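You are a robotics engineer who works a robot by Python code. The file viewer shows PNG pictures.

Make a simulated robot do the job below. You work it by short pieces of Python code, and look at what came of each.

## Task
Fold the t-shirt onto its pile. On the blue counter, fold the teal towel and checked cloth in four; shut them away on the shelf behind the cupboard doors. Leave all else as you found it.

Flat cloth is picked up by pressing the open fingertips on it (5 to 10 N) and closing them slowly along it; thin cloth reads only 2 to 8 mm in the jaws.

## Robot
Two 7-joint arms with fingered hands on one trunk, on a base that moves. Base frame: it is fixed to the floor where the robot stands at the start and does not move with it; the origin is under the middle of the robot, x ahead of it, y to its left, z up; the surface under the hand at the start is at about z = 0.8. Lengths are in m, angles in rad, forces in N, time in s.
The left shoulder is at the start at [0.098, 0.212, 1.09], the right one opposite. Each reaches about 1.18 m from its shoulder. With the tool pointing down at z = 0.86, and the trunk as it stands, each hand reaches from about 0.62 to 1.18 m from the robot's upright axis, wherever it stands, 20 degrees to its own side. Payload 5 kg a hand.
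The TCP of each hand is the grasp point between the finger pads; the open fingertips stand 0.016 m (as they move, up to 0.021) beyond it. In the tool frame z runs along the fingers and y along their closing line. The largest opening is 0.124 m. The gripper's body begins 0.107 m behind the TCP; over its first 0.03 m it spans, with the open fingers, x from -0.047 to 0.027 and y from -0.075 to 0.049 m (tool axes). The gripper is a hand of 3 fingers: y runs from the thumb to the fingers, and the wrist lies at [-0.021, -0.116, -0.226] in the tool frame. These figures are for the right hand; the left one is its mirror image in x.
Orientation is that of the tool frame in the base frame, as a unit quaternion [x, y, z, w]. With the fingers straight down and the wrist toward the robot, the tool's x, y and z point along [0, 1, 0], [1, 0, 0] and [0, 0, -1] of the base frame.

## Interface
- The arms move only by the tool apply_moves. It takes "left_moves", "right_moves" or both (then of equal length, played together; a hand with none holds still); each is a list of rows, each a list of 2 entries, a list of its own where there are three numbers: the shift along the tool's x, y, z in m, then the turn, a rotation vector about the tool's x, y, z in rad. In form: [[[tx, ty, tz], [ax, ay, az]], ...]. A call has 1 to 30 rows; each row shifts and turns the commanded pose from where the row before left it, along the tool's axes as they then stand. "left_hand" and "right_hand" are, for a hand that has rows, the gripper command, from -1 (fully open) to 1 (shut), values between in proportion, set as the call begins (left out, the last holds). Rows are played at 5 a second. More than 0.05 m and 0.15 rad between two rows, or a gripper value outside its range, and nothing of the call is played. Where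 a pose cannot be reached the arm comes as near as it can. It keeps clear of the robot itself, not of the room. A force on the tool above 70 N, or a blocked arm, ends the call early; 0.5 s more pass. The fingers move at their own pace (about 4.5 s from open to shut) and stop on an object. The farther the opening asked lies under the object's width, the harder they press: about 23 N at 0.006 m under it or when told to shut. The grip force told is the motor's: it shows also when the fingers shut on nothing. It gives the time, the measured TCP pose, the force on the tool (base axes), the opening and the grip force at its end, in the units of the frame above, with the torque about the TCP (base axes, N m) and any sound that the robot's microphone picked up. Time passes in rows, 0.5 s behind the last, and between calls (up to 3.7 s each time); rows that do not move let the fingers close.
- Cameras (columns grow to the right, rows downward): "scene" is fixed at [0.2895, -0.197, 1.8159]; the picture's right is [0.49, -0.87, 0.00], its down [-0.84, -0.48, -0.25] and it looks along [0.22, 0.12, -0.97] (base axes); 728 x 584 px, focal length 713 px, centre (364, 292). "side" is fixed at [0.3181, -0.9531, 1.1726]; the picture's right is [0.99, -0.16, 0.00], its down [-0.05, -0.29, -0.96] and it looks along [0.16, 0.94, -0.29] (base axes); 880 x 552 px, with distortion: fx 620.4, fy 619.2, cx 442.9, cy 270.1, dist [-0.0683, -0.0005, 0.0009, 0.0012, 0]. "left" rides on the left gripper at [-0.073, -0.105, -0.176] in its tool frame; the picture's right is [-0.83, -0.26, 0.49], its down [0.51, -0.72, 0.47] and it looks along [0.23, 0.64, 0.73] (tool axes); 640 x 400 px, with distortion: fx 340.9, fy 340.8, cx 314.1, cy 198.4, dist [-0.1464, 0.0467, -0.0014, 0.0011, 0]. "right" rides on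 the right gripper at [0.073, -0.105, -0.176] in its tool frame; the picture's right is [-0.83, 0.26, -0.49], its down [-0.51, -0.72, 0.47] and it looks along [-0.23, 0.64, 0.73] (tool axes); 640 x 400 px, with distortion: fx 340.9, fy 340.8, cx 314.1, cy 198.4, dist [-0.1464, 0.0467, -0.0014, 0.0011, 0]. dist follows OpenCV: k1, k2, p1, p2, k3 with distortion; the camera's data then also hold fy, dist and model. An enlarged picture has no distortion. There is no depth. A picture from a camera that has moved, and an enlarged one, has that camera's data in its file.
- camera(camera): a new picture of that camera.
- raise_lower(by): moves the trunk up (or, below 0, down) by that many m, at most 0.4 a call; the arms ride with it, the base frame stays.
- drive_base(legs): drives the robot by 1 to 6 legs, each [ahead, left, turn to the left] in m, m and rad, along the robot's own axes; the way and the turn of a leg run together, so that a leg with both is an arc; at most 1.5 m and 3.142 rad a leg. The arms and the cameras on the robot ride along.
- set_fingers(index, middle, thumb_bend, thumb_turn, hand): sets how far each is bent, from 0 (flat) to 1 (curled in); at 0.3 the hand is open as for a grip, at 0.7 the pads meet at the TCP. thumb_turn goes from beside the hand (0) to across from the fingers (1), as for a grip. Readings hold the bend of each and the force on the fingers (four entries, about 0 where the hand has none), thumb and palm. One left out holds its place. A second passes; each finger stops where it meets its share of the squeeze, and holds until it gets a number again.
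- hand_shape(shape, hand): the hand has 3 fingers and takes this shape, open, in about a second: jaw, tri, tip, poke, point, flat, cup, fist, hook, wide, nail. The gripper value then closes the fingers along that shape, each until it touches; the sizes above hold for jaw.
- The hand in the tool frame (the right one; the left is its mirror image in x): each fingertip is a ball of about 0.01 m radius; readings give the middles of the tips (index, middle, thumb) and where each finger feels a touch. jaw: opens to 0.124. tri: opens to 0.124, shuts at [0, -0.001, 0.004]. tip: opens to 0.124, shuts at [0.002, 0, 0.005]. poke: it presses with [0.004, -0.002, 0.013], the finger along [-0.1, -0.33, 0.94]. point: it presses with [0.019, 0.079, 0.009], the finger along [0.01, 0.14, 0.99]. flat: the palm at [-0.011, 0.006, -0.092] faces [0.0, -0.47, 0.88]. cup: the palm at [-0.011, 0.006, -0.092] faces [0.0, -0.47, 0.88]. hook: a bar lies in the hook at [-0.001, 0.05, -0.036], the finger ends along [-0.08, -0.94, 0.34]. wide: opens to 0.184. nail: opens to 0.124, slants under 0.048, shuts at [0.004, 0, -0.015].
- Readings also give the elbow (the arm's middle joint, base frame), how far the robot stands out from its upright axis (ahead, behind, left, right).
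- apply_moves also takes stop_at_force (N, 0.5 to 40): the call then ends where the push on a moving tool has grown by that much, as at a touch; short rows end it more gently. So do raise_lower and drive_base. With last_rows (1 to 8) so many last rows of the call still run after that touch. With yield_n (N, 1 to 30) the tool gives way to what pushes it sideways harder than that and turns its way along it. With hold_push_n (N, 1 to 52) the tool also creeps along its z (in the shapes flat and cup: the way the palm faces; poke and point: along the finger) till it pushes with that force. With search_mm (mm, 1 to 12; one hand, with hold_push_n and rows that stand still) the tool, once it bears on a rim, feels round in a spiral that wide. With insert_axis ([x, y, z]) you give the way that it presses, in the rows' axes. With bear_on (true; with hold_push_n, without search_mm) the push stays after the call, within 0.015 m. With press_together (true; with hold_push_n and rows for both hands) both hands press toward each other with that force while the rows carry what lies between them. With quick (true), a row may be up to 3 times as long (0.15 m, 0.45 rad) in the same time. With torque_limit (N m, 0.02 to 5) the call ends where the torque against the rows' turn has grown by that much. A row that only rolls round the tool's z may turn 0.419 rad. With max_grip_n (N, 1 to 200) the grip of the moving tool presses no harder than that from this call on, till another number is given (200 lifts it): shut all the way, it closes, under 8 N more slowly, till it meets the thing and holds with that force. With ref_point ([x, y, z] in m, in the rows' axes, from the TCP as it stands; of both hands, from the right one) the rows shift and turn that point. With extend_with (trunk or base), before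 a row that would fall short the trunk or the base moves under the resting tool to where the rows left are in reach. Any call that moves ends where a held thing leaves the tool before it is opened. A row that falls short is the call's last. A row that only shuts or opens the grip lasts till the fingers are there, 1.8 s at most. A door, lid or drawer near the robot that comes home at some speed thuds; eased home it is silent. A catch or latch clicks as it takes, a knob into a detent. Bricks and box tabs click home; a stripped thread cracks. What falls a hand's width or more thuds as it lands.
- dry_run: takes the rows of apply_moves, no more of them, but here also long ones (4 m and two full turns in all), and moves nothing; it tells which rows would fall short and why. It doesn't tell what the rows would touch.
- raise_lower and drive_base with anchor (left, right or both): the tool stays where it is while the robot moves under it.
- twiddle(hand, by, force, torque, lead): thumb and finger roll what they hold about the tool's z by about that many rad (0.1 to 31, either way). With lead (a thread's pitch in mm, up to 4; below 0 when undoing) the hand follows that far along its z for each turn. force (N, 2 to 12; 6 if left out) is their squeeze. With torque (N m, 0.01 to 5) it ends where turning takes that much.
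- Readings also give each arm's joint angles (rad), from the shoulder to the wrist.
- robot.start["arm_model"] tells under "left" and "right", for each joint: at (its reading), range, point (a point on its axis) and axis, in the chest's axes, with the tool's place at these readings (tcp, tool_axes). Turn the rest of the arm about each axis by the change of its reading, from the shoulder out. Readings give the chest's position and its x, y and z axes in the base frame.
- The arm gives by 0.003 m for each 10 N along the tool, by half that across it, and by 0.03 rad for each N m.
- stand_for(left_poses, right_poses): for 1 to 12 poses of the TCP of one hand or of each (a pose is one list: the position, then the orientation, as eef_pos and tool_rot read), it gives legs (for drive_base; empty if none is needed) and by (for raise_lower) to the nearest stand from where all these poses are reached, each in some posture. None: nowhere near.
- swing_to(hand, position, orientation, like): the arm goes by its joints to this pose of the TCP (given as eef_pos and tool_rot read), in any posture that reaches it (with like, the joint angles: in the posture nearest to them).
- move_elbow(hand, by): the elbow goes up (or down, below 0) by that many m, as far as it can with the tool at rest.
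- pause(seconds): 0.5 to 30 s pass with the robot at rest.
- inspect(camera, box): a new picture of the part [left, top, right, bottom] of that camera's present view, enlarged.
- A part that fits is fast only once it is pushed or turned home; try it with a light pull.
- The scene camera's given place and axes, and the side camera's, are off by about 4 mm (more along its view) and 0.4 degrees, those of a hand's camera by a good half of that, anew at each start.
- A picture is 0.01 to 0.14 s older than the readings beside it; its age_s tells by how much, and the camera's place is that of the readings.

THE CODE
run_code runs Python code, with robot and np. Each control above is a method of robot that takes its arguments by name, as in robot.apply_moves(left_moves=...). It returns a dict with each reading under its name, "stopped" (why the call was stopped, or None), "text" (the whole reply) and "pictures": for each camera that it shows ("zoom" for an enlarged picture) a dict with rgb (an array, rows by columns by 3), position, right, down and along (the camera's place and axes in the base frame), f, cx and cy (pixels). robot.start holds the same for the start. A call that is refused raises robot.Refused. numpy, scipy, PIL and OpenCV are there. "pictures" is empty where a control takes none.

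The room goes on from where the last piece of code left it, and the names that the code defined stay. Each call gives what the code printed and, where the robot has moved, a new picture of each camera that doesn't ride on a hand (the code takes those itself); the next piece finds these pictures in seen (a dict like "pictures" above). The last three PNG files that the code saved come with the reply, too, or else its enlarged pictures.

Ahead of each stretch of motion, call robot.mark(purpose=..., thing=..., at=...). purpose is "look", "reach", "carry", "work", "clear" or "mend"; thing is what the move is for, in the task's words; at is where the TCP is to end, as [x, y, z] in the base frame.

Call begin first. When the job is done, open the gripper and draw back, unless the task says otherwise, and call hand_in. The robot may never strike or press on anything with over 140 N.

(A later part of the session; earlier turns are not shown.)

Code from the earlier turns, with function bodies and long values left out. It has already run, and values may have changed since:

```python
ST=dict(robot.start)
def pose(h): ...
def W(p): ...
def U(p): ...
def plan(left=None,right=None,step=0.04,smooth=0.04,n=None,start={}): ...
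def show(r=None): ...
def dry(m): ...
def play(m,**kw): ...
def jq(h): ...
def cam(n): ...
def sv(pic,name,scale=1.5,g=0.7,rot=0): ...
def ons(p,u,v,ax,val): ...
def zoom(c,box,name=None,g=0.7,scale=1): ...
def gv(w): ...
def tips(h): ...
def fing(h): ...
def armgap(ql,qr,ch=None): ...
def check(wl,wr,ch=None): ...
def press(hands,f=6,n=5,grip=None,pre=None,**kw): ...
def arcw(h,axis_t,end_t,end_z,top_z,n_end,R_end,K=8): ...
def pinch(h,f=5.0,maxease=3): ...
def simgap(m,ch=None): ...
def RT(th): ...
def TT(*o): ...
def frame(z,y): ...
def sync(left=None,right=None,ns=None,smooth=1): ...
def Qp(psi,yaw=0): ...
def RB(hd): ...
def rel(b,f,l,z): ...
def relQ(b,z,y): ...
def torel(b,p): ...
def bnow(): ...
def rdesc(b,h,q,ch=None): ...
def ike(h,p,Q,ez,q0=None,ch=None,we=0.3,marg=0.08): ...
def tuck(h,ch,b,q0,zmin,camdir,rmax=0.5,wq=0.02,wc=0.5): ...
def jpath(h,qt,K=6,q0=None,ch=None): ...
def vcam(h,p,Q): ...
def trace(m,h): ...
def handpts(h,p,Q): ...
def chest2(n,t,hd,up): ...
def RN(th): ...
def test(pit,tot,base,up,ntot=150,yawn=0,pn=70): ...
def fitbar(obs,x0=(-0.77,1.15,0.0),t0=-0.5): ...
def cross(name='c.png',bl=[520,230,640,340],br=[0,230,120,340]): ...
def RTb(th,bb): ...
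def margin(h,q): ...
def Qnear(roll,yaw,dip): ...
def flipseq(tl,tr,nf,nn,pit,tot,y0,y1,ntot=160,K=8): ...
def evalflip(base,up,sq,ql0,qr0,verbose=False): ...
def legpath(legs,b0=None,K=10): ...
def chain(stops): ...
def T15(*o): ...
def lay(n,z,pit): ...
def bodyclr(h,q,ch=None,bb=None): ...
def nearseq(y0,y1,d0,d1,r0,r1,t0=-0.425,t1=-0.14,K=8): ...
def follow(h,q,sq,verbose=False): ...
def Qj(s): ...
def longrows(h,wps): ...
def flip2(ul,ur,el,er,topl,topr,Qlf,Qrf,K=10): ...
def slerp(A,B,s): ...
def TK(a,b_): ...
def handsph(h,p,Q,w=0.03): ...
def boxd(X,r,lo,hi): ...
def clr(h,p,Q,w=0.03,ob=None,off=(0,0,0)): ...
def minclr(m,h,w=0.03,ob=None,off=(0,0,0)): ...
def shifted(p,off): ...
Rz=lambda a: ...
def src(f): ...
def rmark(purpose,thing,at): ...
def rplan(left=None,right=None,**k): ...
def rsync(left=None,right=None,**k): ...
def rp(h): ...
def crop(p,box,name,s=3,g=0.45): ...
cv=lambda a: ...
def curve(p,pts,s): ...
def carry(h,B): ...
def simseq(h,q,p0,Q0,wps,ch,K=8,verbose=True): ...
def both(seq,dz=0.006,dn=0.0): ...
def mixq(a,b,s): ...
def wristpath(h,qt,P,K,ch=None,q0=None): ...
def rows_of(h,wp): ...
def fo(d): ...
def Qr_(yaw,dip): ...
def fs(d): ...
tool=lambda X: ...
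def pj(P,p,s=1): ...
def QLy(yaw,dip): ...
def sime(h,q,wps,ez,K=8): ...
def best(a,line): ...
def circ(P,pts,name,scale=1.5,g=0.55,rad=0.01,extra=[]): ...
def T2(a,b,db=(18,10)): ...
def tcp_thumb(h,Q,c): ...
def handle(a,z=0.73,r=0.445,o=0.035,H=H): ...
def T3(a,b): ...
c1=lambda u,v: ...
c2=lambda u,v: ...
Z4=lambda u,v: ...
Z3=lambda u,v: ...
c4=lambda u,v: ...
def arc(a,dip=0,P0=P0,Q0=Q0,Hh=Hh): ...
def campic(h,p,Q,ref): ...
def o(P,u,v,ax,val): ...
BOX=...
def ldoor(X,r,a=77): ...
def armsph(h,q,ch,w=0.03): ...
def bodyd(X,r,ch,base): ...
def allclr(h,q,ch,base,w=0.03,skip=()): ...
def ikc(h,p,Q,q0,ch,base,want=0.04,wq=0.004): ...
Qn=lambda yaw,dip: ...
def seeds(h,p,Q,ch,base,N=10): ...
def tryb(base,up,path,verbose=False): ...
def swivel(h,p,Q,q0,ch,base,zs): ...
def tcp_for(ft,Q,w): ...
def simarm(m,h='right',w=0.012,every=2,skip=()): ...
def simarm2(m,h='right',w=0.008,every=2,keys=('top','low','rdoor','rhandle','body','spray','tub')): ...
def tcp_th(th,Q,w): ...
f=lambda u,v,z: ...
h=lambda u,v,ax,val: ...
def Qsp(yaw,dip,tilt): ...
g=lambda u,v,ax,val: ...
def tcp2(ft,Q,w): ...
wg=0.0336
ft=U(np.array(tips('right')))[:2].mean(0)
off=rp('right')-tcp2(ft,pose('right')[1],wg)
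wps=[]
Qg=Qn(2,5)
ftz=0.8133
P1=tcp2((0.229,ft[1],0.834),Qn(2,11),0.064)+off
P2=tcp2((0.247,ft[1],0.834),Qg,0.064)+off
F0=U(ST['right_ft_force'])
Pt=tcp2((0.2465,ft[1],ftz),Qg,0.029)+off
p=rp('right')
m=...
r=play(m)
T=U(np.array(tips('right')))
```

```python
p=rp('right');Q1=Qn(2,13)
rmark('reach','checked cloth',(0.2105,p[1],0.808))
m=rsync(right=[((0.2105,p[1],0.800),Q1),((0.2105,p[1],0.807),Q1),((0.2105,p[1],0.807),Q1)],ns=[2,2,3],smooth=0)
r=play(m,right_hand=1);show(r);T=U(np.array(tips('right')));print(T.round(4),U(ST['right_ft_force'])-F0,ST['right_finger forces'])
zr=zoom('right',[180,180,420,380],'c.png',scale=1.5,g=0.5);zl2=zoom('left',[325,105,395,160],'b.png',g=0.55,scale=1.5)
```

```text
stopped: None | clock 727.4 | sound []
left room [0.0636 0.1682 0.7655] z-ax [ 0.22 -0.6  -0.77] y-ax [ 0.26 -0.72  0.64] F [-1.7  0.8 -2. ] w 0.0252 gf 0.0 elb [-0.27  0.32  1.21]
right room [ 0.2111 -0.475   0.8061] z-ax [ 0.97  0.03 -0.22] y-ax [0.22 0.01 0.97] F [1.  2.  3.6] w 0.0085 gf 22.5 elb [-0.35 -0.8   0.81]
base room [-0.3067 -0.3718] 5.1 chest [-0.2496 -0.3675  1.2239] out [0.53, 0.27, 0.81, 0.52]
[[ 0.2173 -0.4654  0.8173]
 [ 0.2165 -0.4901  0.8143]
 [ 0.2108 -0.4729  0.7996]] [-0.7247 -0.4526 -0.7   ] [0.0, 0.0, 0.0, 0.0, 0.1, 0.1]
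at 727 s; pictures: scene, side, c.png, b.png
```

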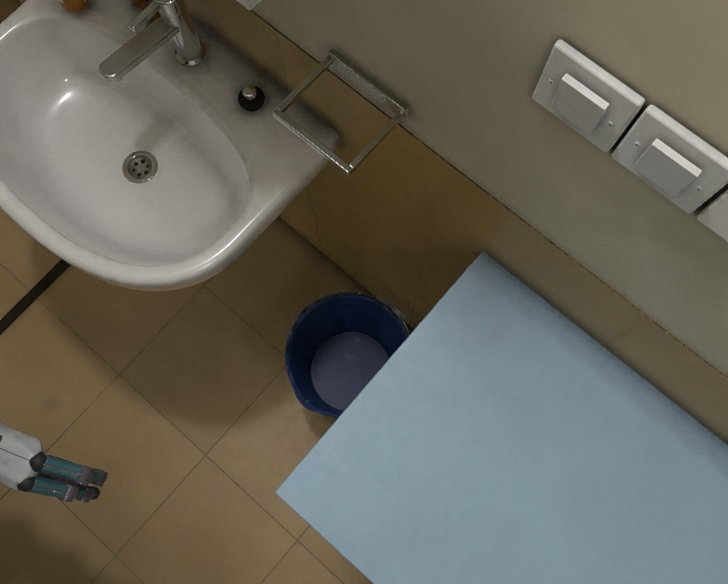

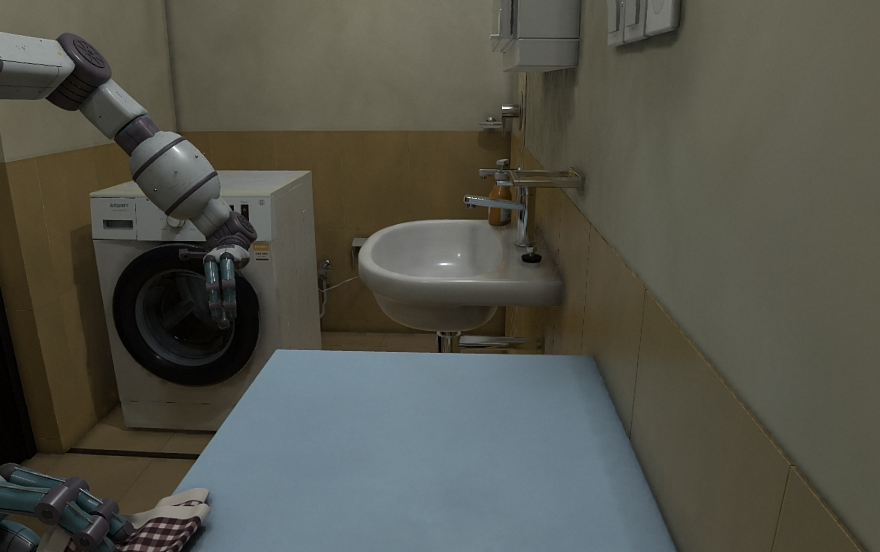

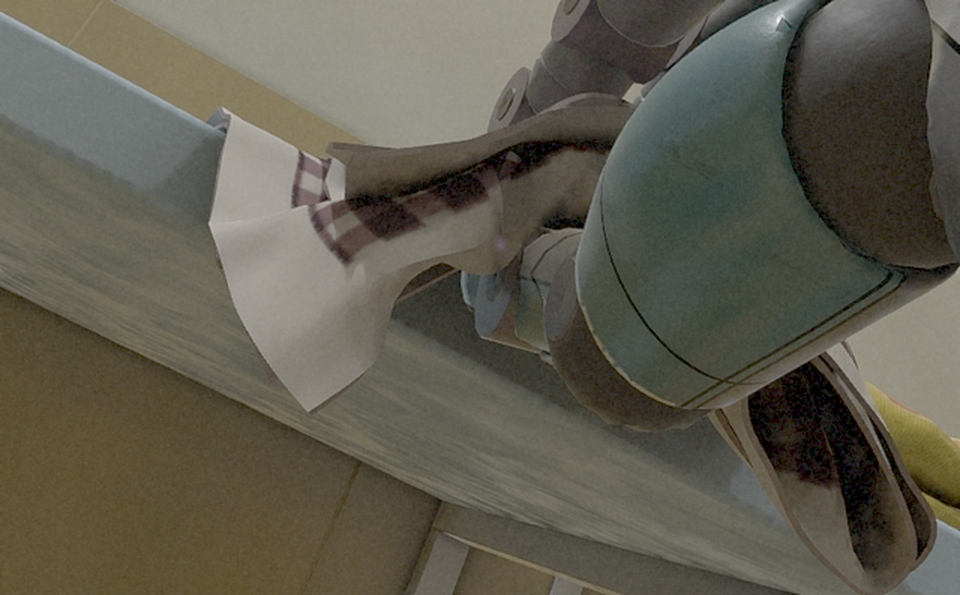

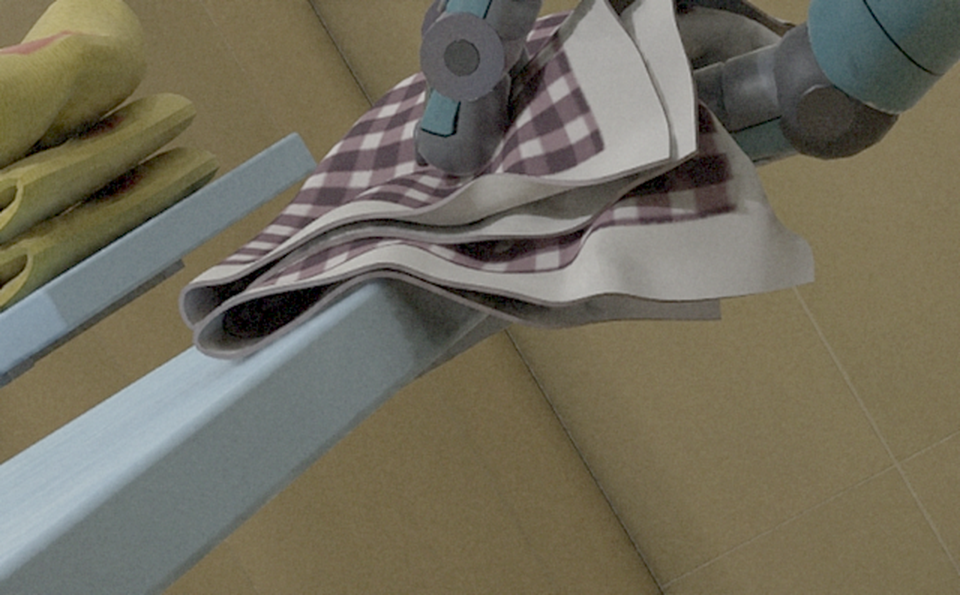

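```python
wps=[((0.215,-0.477,0.86),Qn(1,11)),((0.235,-0.51,0.965),Qn(-4,4))]
m=rplan(right=wps,step=0.03,smooth=0.03);simarm2(m,every=3,keys=('body','ldoor','counter'))
rr=dry(m);assert 'every row is in reach' in rr['text']
rmark('carry','checked cloth',wps[-1][0])
r=play(m);show(r)
zs=zoom('side',[20,250,320,500],'a.png');zr=zoom('right',[150,150,470,400],'c.png',scale=1.5,g=0.5);zl2=zoom('left',[250,30,370,125],'b.png',g=0.55,scale=1.5)
```

```text
2 [ 0.216 -0.48   0.863] [ 0.05  0.48 -0.48  2.24 -2.02 -0.82  2.  ] e0.000 body 0.046 counter 0.031 elb [-0.36 -0.8   0.81]
5 [ 0.229 -0.5    0.934] [ 0.07  0.46 -0.41  2.33 -1.98 -0.79  1.91] e0.000  elb [-0.35 -0.79  0.81]
7 [ 0.235 -0.51   0.965] [ 0.08  0.45 -0.38  2.37 -1.95 -0.77  1.87] e0.000  elb [-0.34 -0.79  0.8 ]
every row is in reach
right fingertips at the last pose, as now bent (base frame): [[0.136, -0.54, 0.977], [0.129, -0.562, 0.974], [0.13, -0.545, 0.958]]
stopped: None | clock 729.4 | sound []
left room [0.0636 0.1682 0.7654] z-ax [ 0.22 -0.6  -0.77] y-ax [ 0.26 -0.72  0.64] F [-1.4  0.6 -2. ] w 0.0252 gf 0.1 elb [-0.27  0.32  1.21]
right room [ 0.2349 -0.5111  0.9653] z-ax [ 0.99 -0.07 -0.07] y-ax [ 0.07 -0.01  1.  ] F [1.8 2.6 4.1] w 0.0048 gf 23.0 elb [-0.35 -0.78  0.8 ]
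base room [-0.3067 -0.3718] 5.1 chest [-0.2497 -0.3675  1.224 ] out [0.55, 0.27, 0.81, 0.5]
at 730 s; pictures: scene, side, a.png, c.png, b.png
```

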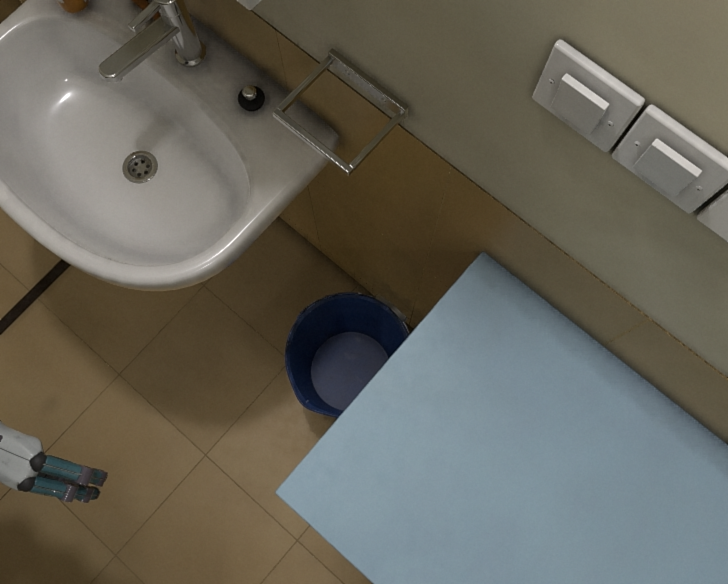

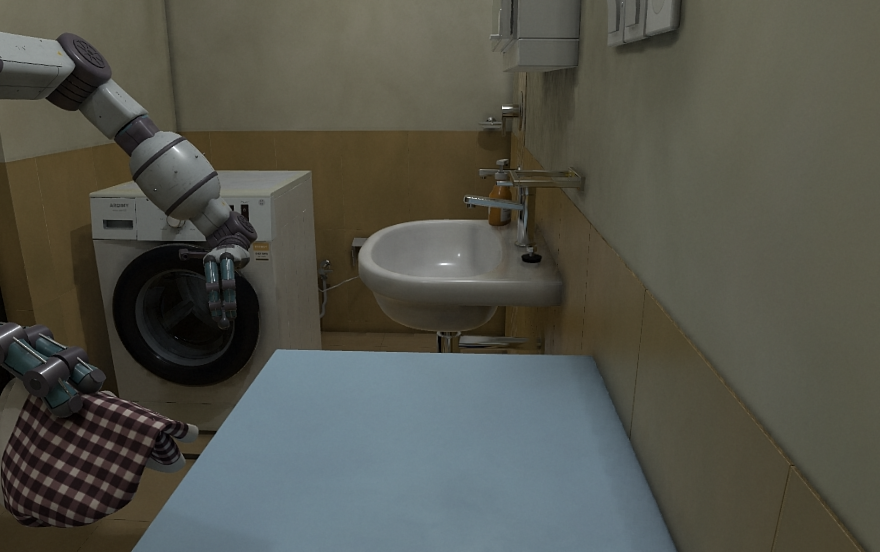

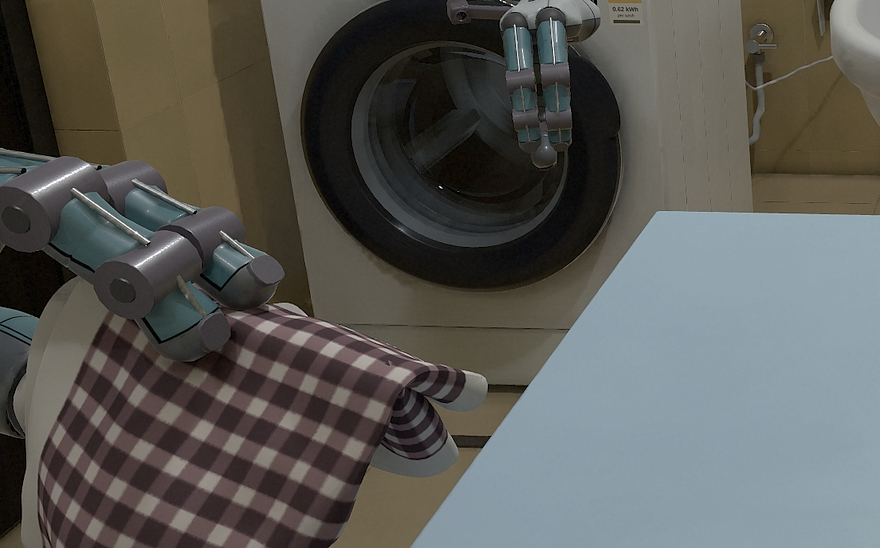

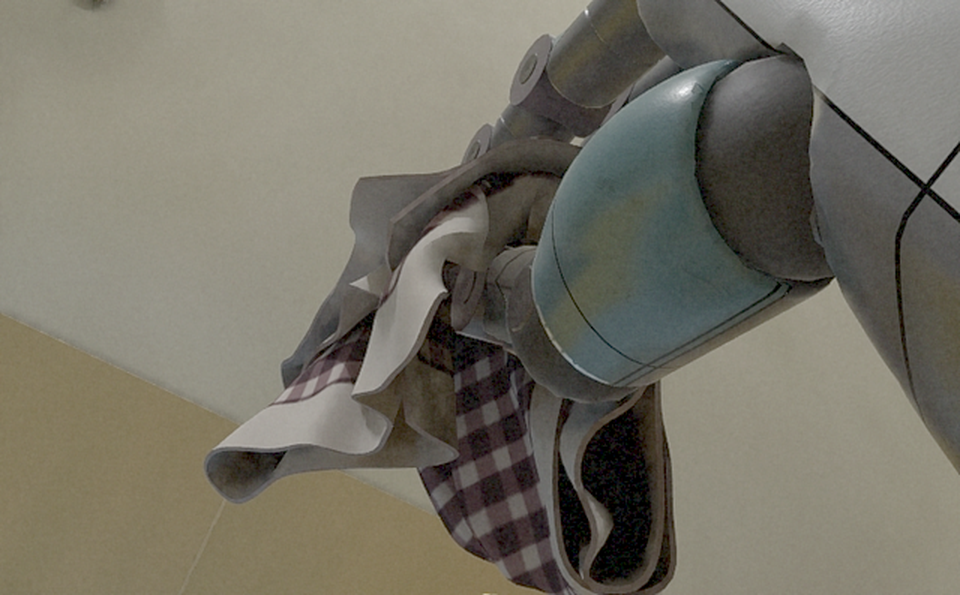

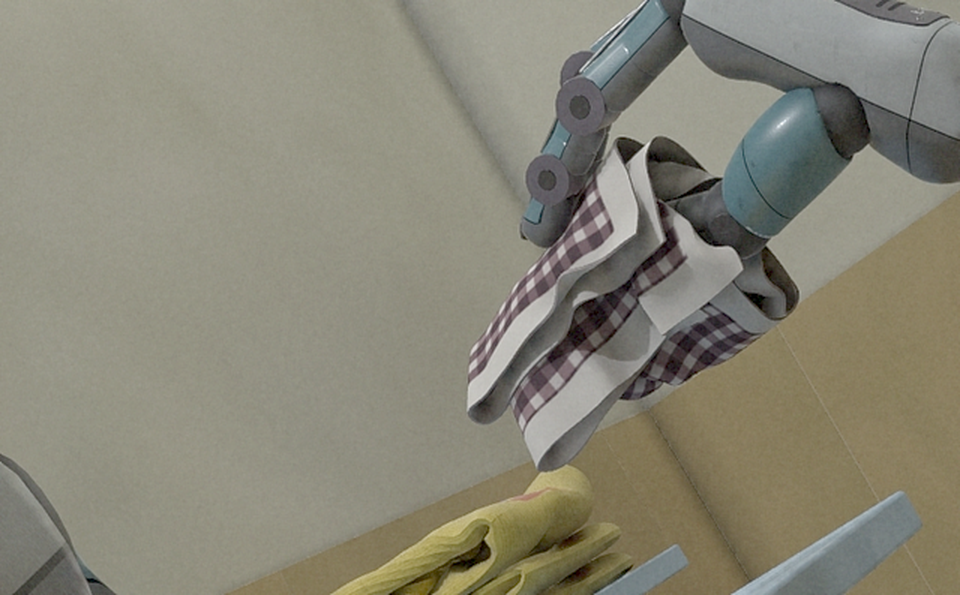

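```python
pr=cam('right');p=rp('right');Q=pose('right')[1]
def rel(x): 
    return (x-p).round(3)
for nm,a,b in [('far-left low',(232,500),(548,470)),('L3 near corner',(357,400),(663,335)),('L4 near corner',(455,455),(650,365)),('roll near low',(610,592),(790,318)),('top far-left',(287,385),(483,422)),('L1 corner',(360,178),(637,230))]:
    x,e=TT((zr,a[0]/1.5,a[1]/1.5),(zl2,b[0]/1.5,b[1]/1.5));print(nm,rel(x),e)
sd=cam('side')
for uv in[(20,524),(60,527),(120,508),(2,470)]:print(uv,[rel(ons(sd,*uv,1,t)) for t in(-0.535,-0.55)])
print([rel(ons(zl2,u/1.5,v/1.5,1,-0.54)) for u,v in[(625,398),(700,370),(785,322)]])
sv(pr,'a.png',1.5,0.55)
```

```text
far-left low [ 0.056  0.027 -0.073] [0.0001, 0.0001]
L3 near corner [-0.02   0.031 -0.055] [0.0013, 0.0013]
L4 near corner [ 0.004 -0.007 -0.055] [0.0052, 0.0052]
roll near low [-0.054 -0.015 -0.075] [0.0025, 0.0025]
top far-left [ 0.071  0.023 -0.038] [0.0015, 0.0015]
L1 corner [-0.042  0.056 -0.021] [0.0005, 0.0005]
(20, 524) [array([-0.046, -0.024, -0.086]), array([-0.032, -0.039, -0.073])]
(60, 527) [array([-0.015, -0.024, -0.086]), array([-0.002, -0.039, -0.073])]
(120, 508) [array([ 0.034, -0.024, -0.067]), array([ 0.044, -0.039, -0.054])]
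(2, 470) [array([-0.048, -0.024, -0.041]), array([-0.034, -0.039, -0.03 ])]
[array([ 0.031, -0.029, -0.063]), array([-0.004, -0.029, -0.072]), array([-0.047, -0.029, -0.076])]
at 730 s; pictures: a.png
```

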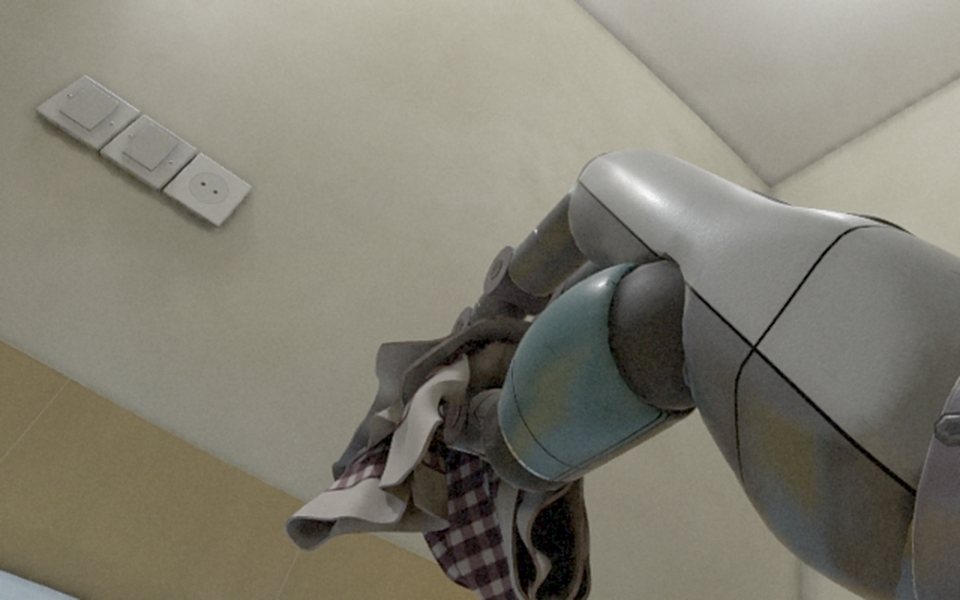

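```python
wps=[((0.22,-0.68,0.99),Qn(-22,3)),((0.13,-0.89,0.985),Qn(-50,4)),((-0.005,-1.03,0.88),Qn(-76,10)),((-0.03,-1.09,0.70),Qn(-88,20)),((-0.03,-1.16,0.605),Qn(-92,24))]
m=rplan(right=wps,step=0.042,smooth=0.05);print(len(m['right_moves']),max(np.linalg.norm(t) for t,a in m['right_moves']),max(np.linalg.norm(a) for t,a in m['right_moves']))
q=simarm2(m,every=3,keys=('top','low','rdoor','rhandle','body','ldoor','counter','drawer'))
rr=dry(m);assert 'every row is in reach' in rr['text']
rmark('carry','checked cloth',wps[-1][0])
r=play(m);show(r);print(jq('right').round(2))
pr=cam('right');sv(pr,'a.png',1.5,0.55);zr=zoom('right',[150,150,470,400],'c.png',scale=1.5,g=0.5);zl=zoom('left',[450,70,560,160],'b.png',g=0.55,scale=1.4)
```

```text
24 0.040729936499246666 0.08961584846623948
2 [ 0.227 -0.603  0.979] [-0.01  0.46 -0.21  2.41 -1.9  -0.83  1.85] e0.000  elb [-0.38 -0.8   0.82]
5 [ 0.202 -0.722  0.989] [-0.13  0.44  0.01  2.43 -1.83 -0.92  1.83] e0.000  elb [-0.42 -0.8   0.84]
8 [ 0.154 -0.834  0.986] [-0.22  0.38  0.21  2.42 -1.76 -1.01  1.8 ] e0.000  elb [-0.46 -0.78  0.86]
11 [ 0.091 -0.931  0.954] [-0.28  0.29  0.35  2.35 -1.71 -1.11  1.8 ] e0.000 ldoor 0.052 elb [-0.5  -0.75  0.87]
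14 [ 0.017 -1.008  0.896] [-0.29  0.2   0.45  2.23 -1.66 -1.2   1.83] e0.000  elb [-0.51 -0.71  0.87]
17 [-0.017 -1.059  0.793] [-0.2   0.16  0.47  2.02 -1.62 -1.27  1.88] e0.000  elb [-0.49 -0.69  0.84]
20 [-0.03  -1.105  0.681] [-0.08  0.16  0.49  1.75 -1.56 -1.29  1.96] e0.000 body 0.044 elb [-0.44 -0.69  0.81]
23 [-0.03  -1.16   0.605] [ 0.03  0.22  0.51  1.49 -1.52 -1.27  2.07] e0.000 body 0.056 elb [-0.39 -0.71  0.79]
every row is in reach
right fingertips at the last pose, as now bent (base frame): [[-0.251, -1.143, 0.615], [-0.274, -1.133, 0.612], [-0.256, -1.13, 0.599]]
stopped: None | clock 735.2 | sound []
left room [0.0637 0.1682 0.7655] z-ax [ 0.22 -0.6  -0.77] y-ax [ 0.26 -0.72  0.64] F [-1.2  0.8 -2.1] w 0.0252 gf 0.0 elb [-0.27  0.32  1.21]
right room [-0.0288 -1.1605  0.6053] z-ax [-0.03 -0.91 -0.4 ] y-ax [-0.02 -0.4   0.91] F [4.3 3.8 1.2] w 0.0048 gf 23.4 elb [-0.39 -0.73  0.8 ]
base room [-0.3066 -0.3718] 5.1 chest [-0.2495 -0.3675  1.2238] out [0.45, 0.27, 0.81, 0.83]
[ 0.01  0.26  0.46  1.49 -1.48 -1.32  2.08]
at 736 s; pictures: scene, side, a.png, c.png, b.png
```

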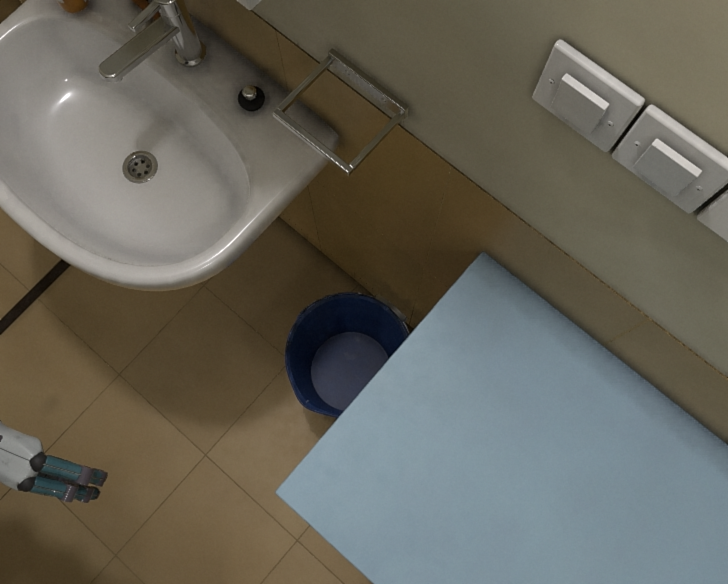

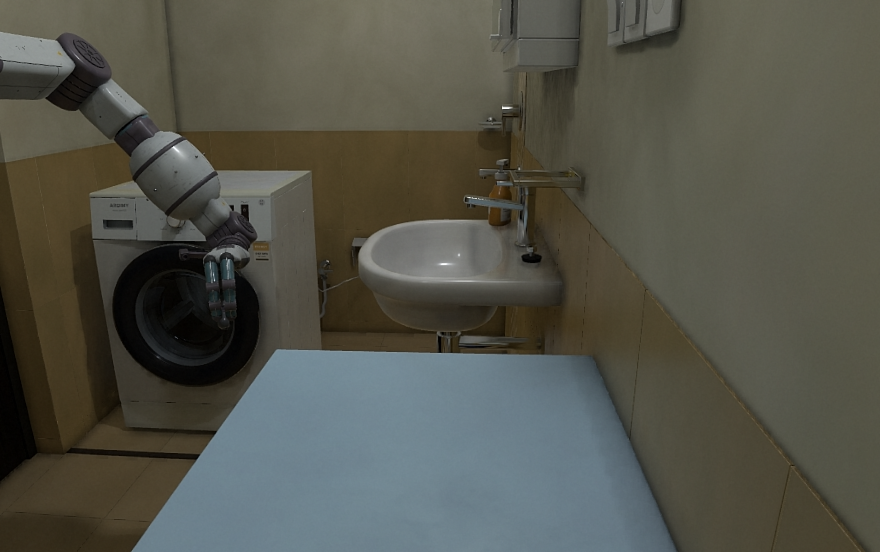

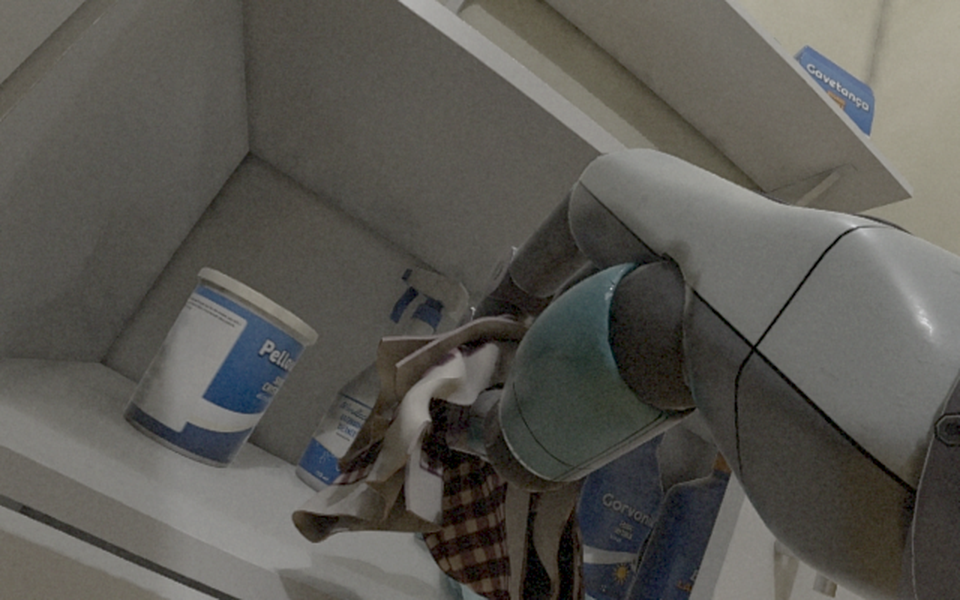

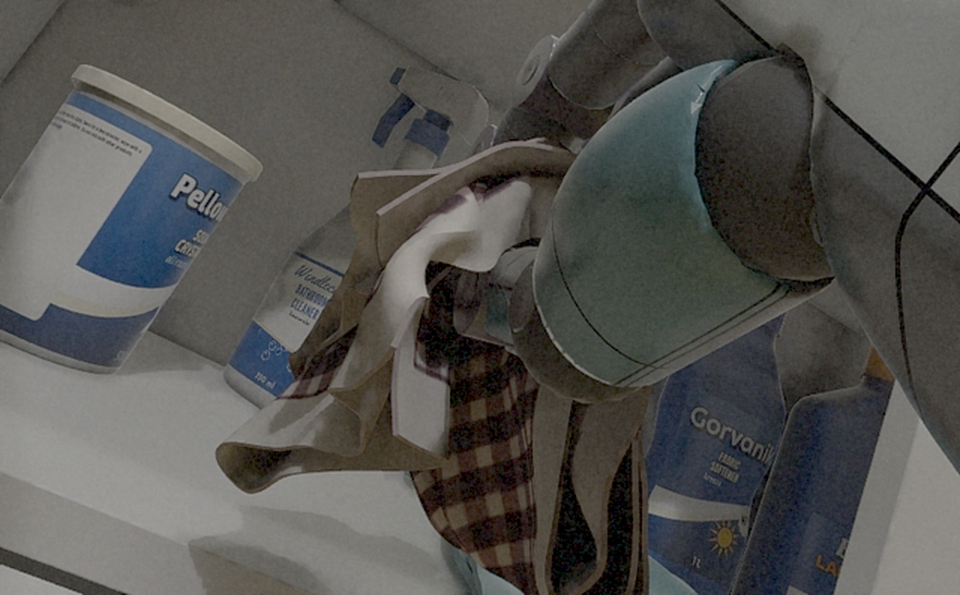

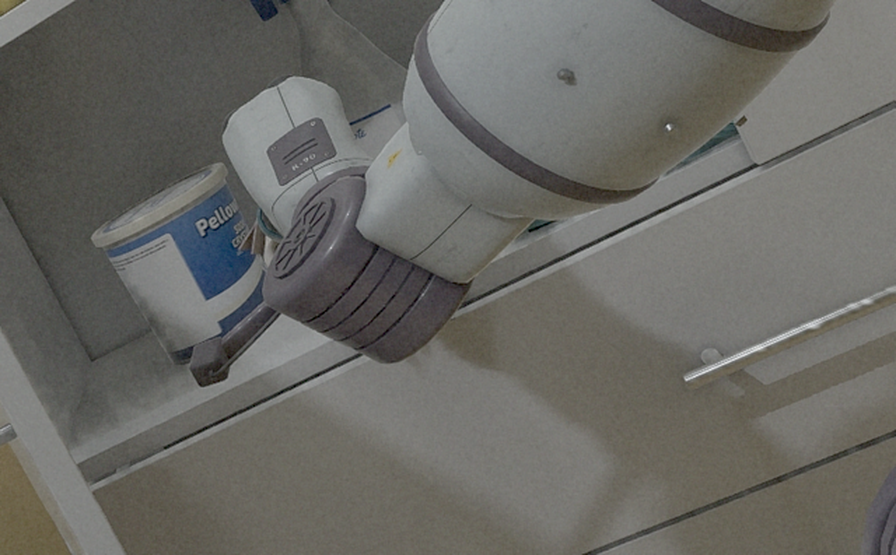

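```python
BOX['tub']=([0.033,-1.47,0.49],[0.15,-1.37,0.62]);BOX['spray']=([-0.117,-1.56,0.49],[-0.02,-1.46,0.77])
Qc=Qn(-92,24)
m1=rplan(right=[((-0.03,-1.30,0.60),Qc),((-0.03,-1.382,0.59),Qc)],step=0.035,smooth=0.02)
m2=plan(right=[(W(np.array(p_)),Qc) for p_ in[(-0.043,-1.345,0.568),(-0.012,-1.283,0.55)]],step=0.014,smooth=0.012,start={'right':trace(m1,'right')[-1]})
m={'right_moves':m1['right_moves']+m2['right_moves']};print(len(m['right_moves']))
simarm2(m,every=2,keys=('top','low','rdoor','rhandle','body','ldoor','tub','spray','drawer'))
rr=dry(m);assert 'every row is in reach' in rr['text']
rmark('carry','checked cloth',(-0.012,-1.283,0.55))
r=play(m);show(r)
pr=cam('right');sv(pr,'a.png',1.5,0.55);zr=zoom('right',[130,170,470,400],'c.png',scale=1.6,g=0.5)
```

```text
20
1 [-0.029 -1.199  0.604] [ 0.02  0.31  0.48  1.42 -1.45 -1.29  2.11] e0.000  elb [-0.38 -0.75  0.8 ]
3 [-0.03  -1.257  0.602] [ 0.05  0.38  0.51  1.3  -1.43 -1.23  2.16] e0.000  elb [-0.36 -0.78  0.81]
5 [-0.03  -1.315  0.598] [ 0.1   0.46  0.52  1.14 -1.42 -1.17  2.24] e0.000 tub 0.060 elb [-0.33 -0.82  0.82]
7 [-0.03  -1.369  0.592] [ 0.17  0.55  0.5   0.95 -1.43 -1.12  2.34] e0.000 low 0.056 tub 0.042 elb [-0.29 -0.85  0.83]
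9 [-0.032 -1.378  0.587] [ 0.19  0.56  0.5   0.9  -1.44 -1.12  2.37] e0.000 low 0.049 tub 0.043 drawer 0.058 elb [-0.28 -0.85  0.83]
11 [-0.038 -1.359  0.576] [ 0.17  0.53  0.49  0.93 -1.45 -1.14  2.37] e0.000 low 0.045 tub 0.051 drawer 0.055 elb [-0.29 -0.84  0.82]
13 [-0.039 -1.338  0.566] [ 0.16  0.5   0.48  0.96 -1.45 -1.16  2.36] e0.000 low 0.034 tub 0.057 drawer 0.056 elb [-0.3  -0.83  0.82]
15 [-0.029 -1.317  0.56 ] [ 0.17  0.48  0.47  0.99 -1.46 -1.19  2.34] e0.000 low 0.028 tub 0.058 drawer 0.049 elb [-0.3  -0.82  0.81]
17 [-0.019 -1.297  0.554] [ 0.18  0.45  0.46  1.01 -1.47 -1.21  2.32] e0.000 low 0.023 drawer 0.042 elb [-0.3  -0.81  0.8 ]
19 [-0.012 -1.283  0.55 ] [ 0.18  0.44  0.45  1.03 -1.48 -1.22  2.31] e0.000 low 0.024 drawer 0.038 elb [-0.3 -0.8  0.8]
every row is in reach
right fingertips at the last pose, as now bent (base frame): [[-0.259, -1.266, 0.559], [-0.282, -1.257, 0.556], [-0.264, -1.253, 0.544]]
stopped: None | clock 740.3 | sound []
left room [0.0636 0.1682 0.7655] z-ax [ 0.22 -0.6  -0.77] y-ax [ 0.26 -0.72  0.64] F [-1.4  0.6 -2.2] w 0.0252 gf 0.0 elb [-0.27  0.32  1.21]
right room [-0.0118 -1.2831  0.5508] z-ax [-0.03 -0.91 -0.41] y-ax [-0.01 -0.41  0.91] F [4.4 4.  1.7] w 0.0048 gf 22.7 elb [-0.3 -0.8  0.8]
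base room [-0.3066 -0.3718] 5.1 chest [-0.2496 -0.3675  1.2238] out [0.45, 0.27, 0.81, 0.96]
at 741 s; pictures: scene, side, a.png, c.png
```

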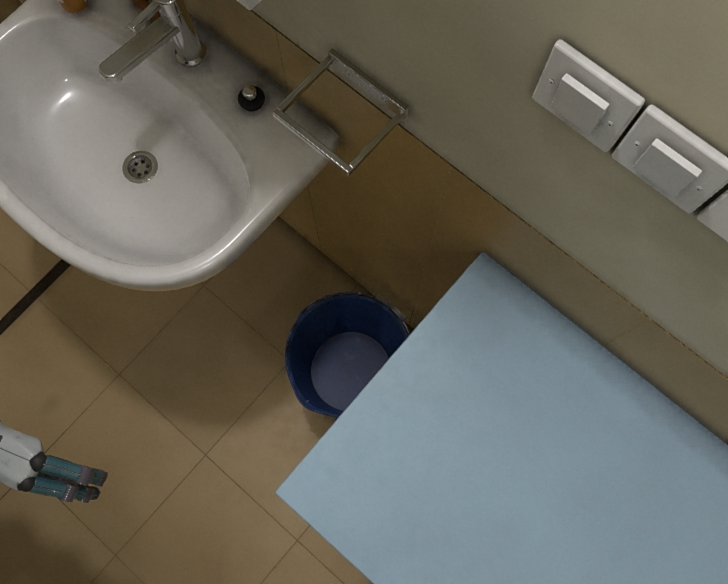

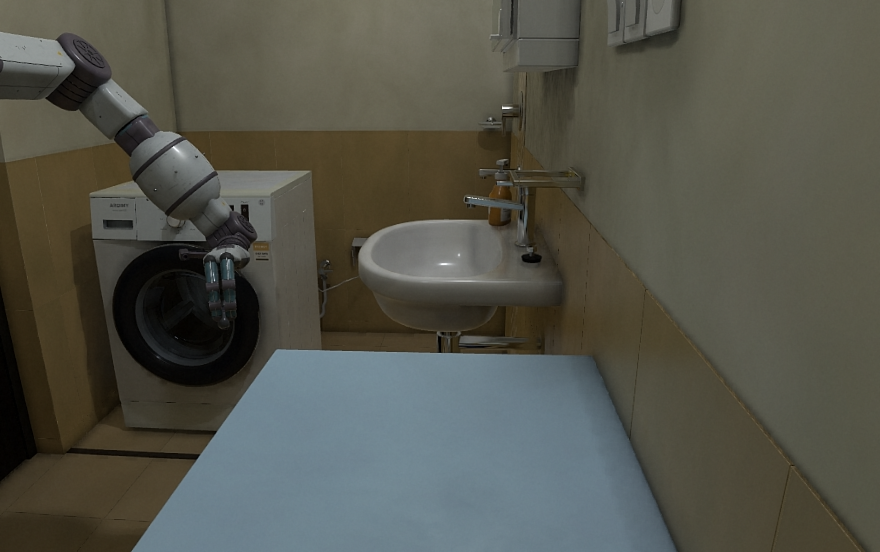

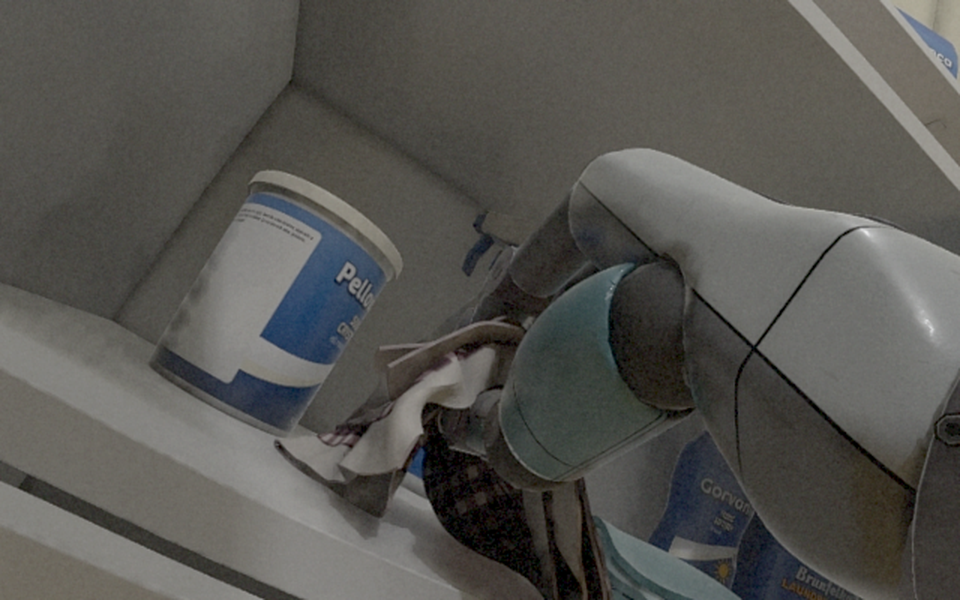

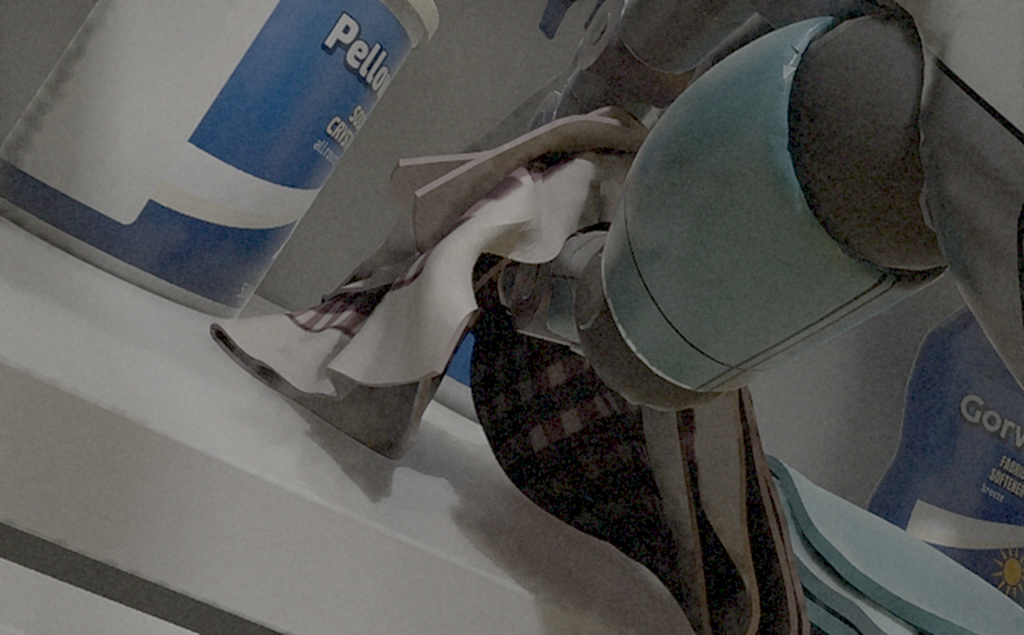

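```python
wps=[((-0.024,-1.302,0.537),Qn(-92,28)),((-0.036,-1.32,0.522),Qn(-92,35))]
m=rplan(right=wps,n=8,smooth=0.01);simarm2(m,w=0.002,every=2,keys=('top','low','rdoor','rhandle','body','ldoor','tub','spray','drawer'))
rmark('carry','checked cloth',wps[-1][0])
r=play(m);show(r)
pr=cam('right');sv(pr,'a.png',1.5,0.55);zr=zoom('right',[130,170,470,400],'c.png',scale=1.6,g=0.5)
```

```text
1 [-0.018 -1.292  0.544] [ 0.18  0.45  0.46  1.02 -1.45 -1.19  2.31] e0.000 low 0.018 drawer 0.036 elb [-0.3  -0.81  0.8 ]
3 [-0.026 -1.305  0.534] [ 0.17  0.46  0.48  1.01 -1.4  -1.13  2.3 ] e0.000 low 0.011 drawer 0.031 elb [-0.3  -0.81  0.81]
5 [-0.032 -1.314  0.527] [ 0.16  0.46  0.5   1.02 -1.35 -1.07  2.27] e0.000 low 0.010 drawer 0.030 elb [-0.31 -0.81  0.81]
7 [-0.036 -1.32   0.522] [ 0.15  0.47  0.51  1.02 -1.31 -1.04  2.25] e0.000 low 0.006 drawer 0.031 elb [-0.31 -0.82  0.81]
stopped: None | clock 742.7 | sound []
left room [0.0637 0.1683 0.7654] z-ax [ 0.22 -0.6  -0.77] y-ax [ 0.26 -0.72  0.64] F [-1.4  0.8 -2.1] w 0.0252 gf 0.0 elb [-0.27  0.32  1.21]
right room [-0.0361 -1.3196  0.5216] z-ax [-0.02 -0.82 -0.57] y-ax [-0.02 -0.57  0.82] F [3.7 3.5 1.6] w 0.0046 gf 22.9 elb [-0.31 -0.82  0.81]
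base room [-0.3066 -0.3718] 5.1 chest [-0.2495 -0.3675  1.2238] out [0.45, 0.27, 0.81, 1.0]
at 743 s; pictures: scene, side, a.png, c.png
```

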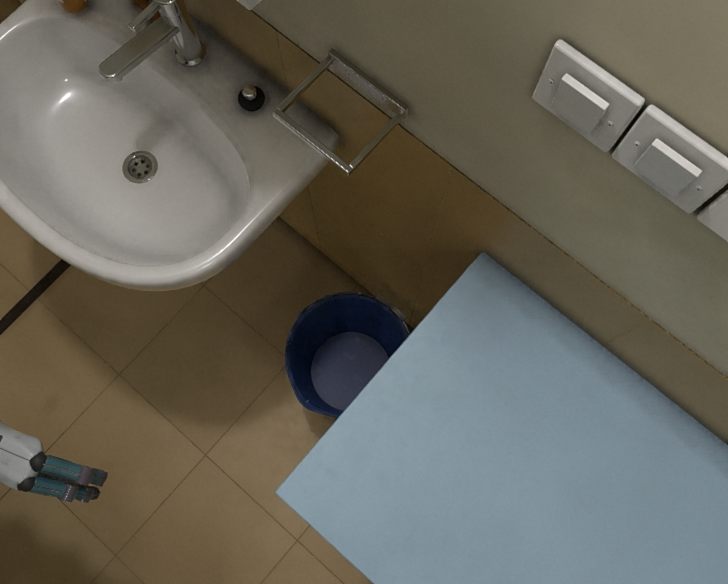

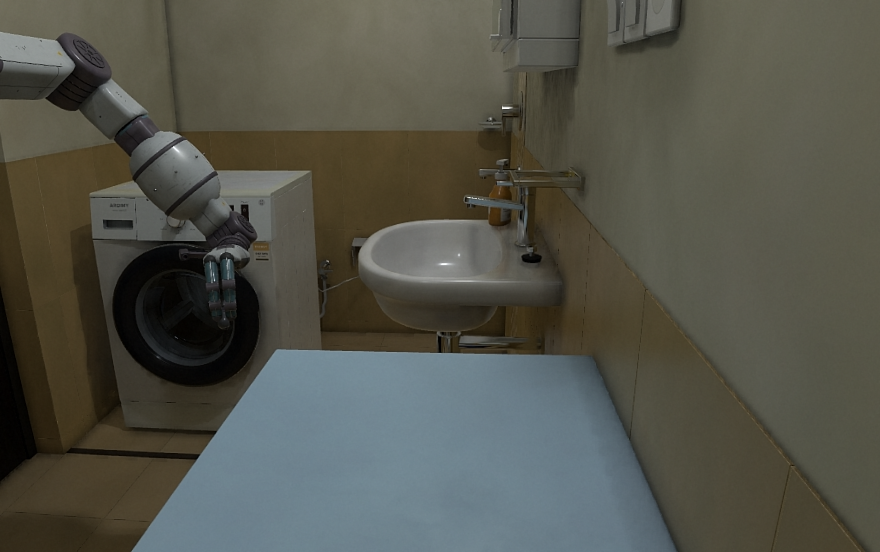

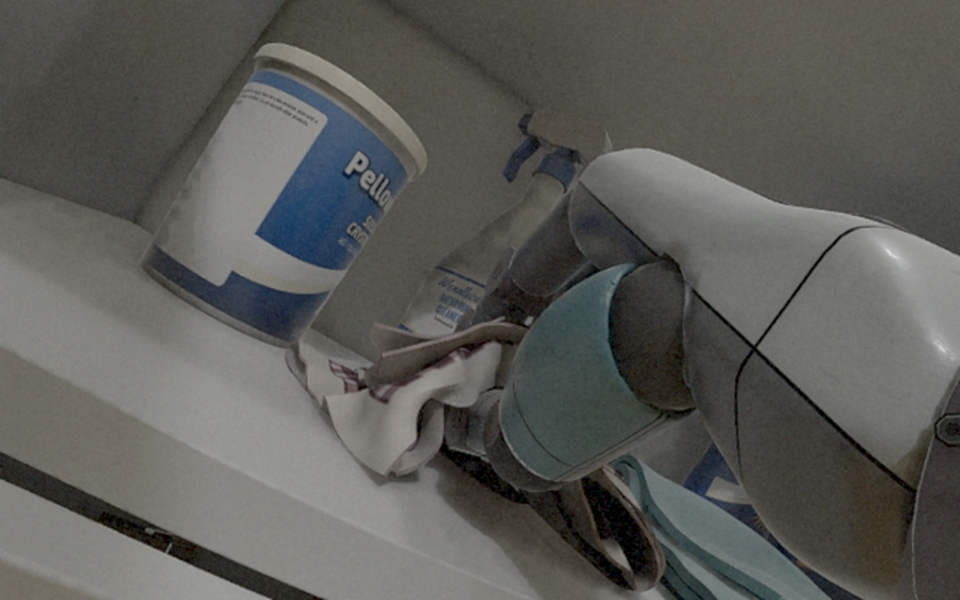

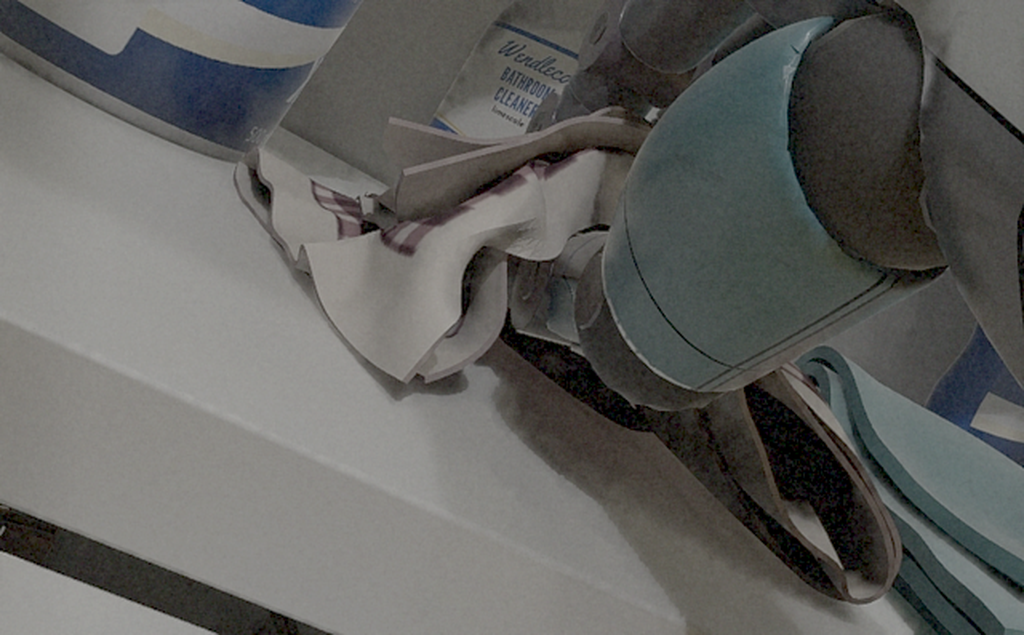

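```python
h=lambda u,v,ax,val:ons(zr,u/1.6,v/1.6,ax,val).round(3)
print(U(zr['position']).round(3),'edge',h(0,320,1,-1.219),h(500,545,1,-1.219))
for nm,uv,z in[('nearL',(408,383),0.496),('left mid',(300,270),0.497),('farL',(238,195),0.497),('tub',(240,160),0.493),('roll near',(858,602),0.496),('roll mid',(655,432),0.496),('roll far',(510,340),0.496),('towel',(900,590),0.498)]:print(nm,h(*uv,2,z))
print(U(np.array(tips('right'))).round(4))
```

```text
[ 0.042 -1.117  0.537] edge [ 0.053 -1.219  0.495] [-0.01  -1.219  0.494]
nearL [-0.001 -1.257  0.496]
left mid [ 0.02  -1.29   0.497]
farL [ 0.036 -1.329  0.497]
tub [ 0.039 -1.402  0.493]
roll near [-0.099 -1.254  0.496]
roll mid [-0.076 -1.306  0.496]
roll far [-0.04  -1.326  0.496]
towel [-0.12  -1.267  0.498]
[[-0.0271 -1.3303  0.5289]
 [-0.0516 -1.3258  0.5258]
 [-0.0342 -1.3168  0.5144]]
at 743 s; pictures: none, as the robot has not moved
```

```python
T=U(np.array(tips('right')));th0=T[2];Qs=Qn(-92,35)
wps=[]
for k in range(1,10):
    w=min(0.0046+0.0055*k,0.052);wps.append((W(tcp_th((th0[0]-0.0006*k,th0[1]+0.0004*k,0.5105),Qs,w)),Qs))
for k in range(1,4):
    wps.append((W(tcp_th((th0[0]-0.0054-0.0015*k,th0[1]+0.0036+0.012*k,0.5095),Qs,0.052)),Qs))
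m={'right_moves':rows_of('right',wps)};print(U(wps[0][0]).round(4),U(wps[-1][0]).round(4),clr('right',*wps[-1],0.052,{k:BOX[k] for k in('low','drawer','tub')}))
rmark('clear','checked cloth',U(wps[-1][0])+[0,0.06,0])
r=play(m,right_hand=gv(0.054));show(r);print(U(np.array(tips('right'))).round(4))
pr=cam('right');sv(pr,'a.png',1.5,0.55);zr=zoom('right',[130,170,470,400],'c.png',scale=1.6,g=0.5)
```

```text
[-0.0351 -1.3226  0.5264] [-0.0448 -1.2954  0.5425] {'low': 0.006, 'drawer': 0.04, 'tub': 0.075}
stopped: None | clock 745.5 | sound []
left room [0.0635 0.1684 0.7654] z-ax [ 0.22 -0.6  -0.77] y-ax [ 0.26 -0.72  0.64] F [-1.3  0.9 -2. ] w 0.0252 gf 0.1 elb [-0.27  0.32  1.21]
right room [-0.0448 -1.2947  0.5435] z-ax [-0.02 -0.82 -0.57] y-ax [-0.02 -0.57  0.82] F [3.4 3.4 1.5] w 0.0545 gf 0.1 elb [-0.35 -0.8   0.81]
base room [-0.3067 -0.3718] 5.1 chest [-0.2499 -0.3672  1.2239] out [0.45, 0.27, 0.81, 0.98]
[[-0.0365 -1.3208  0.5716]
 [-0.0602 -1.3196  0.5711]
 [-0.0442 -1.2765  0.5096]]
at 746 s; pictures: scene, side, a.png, c.png
```

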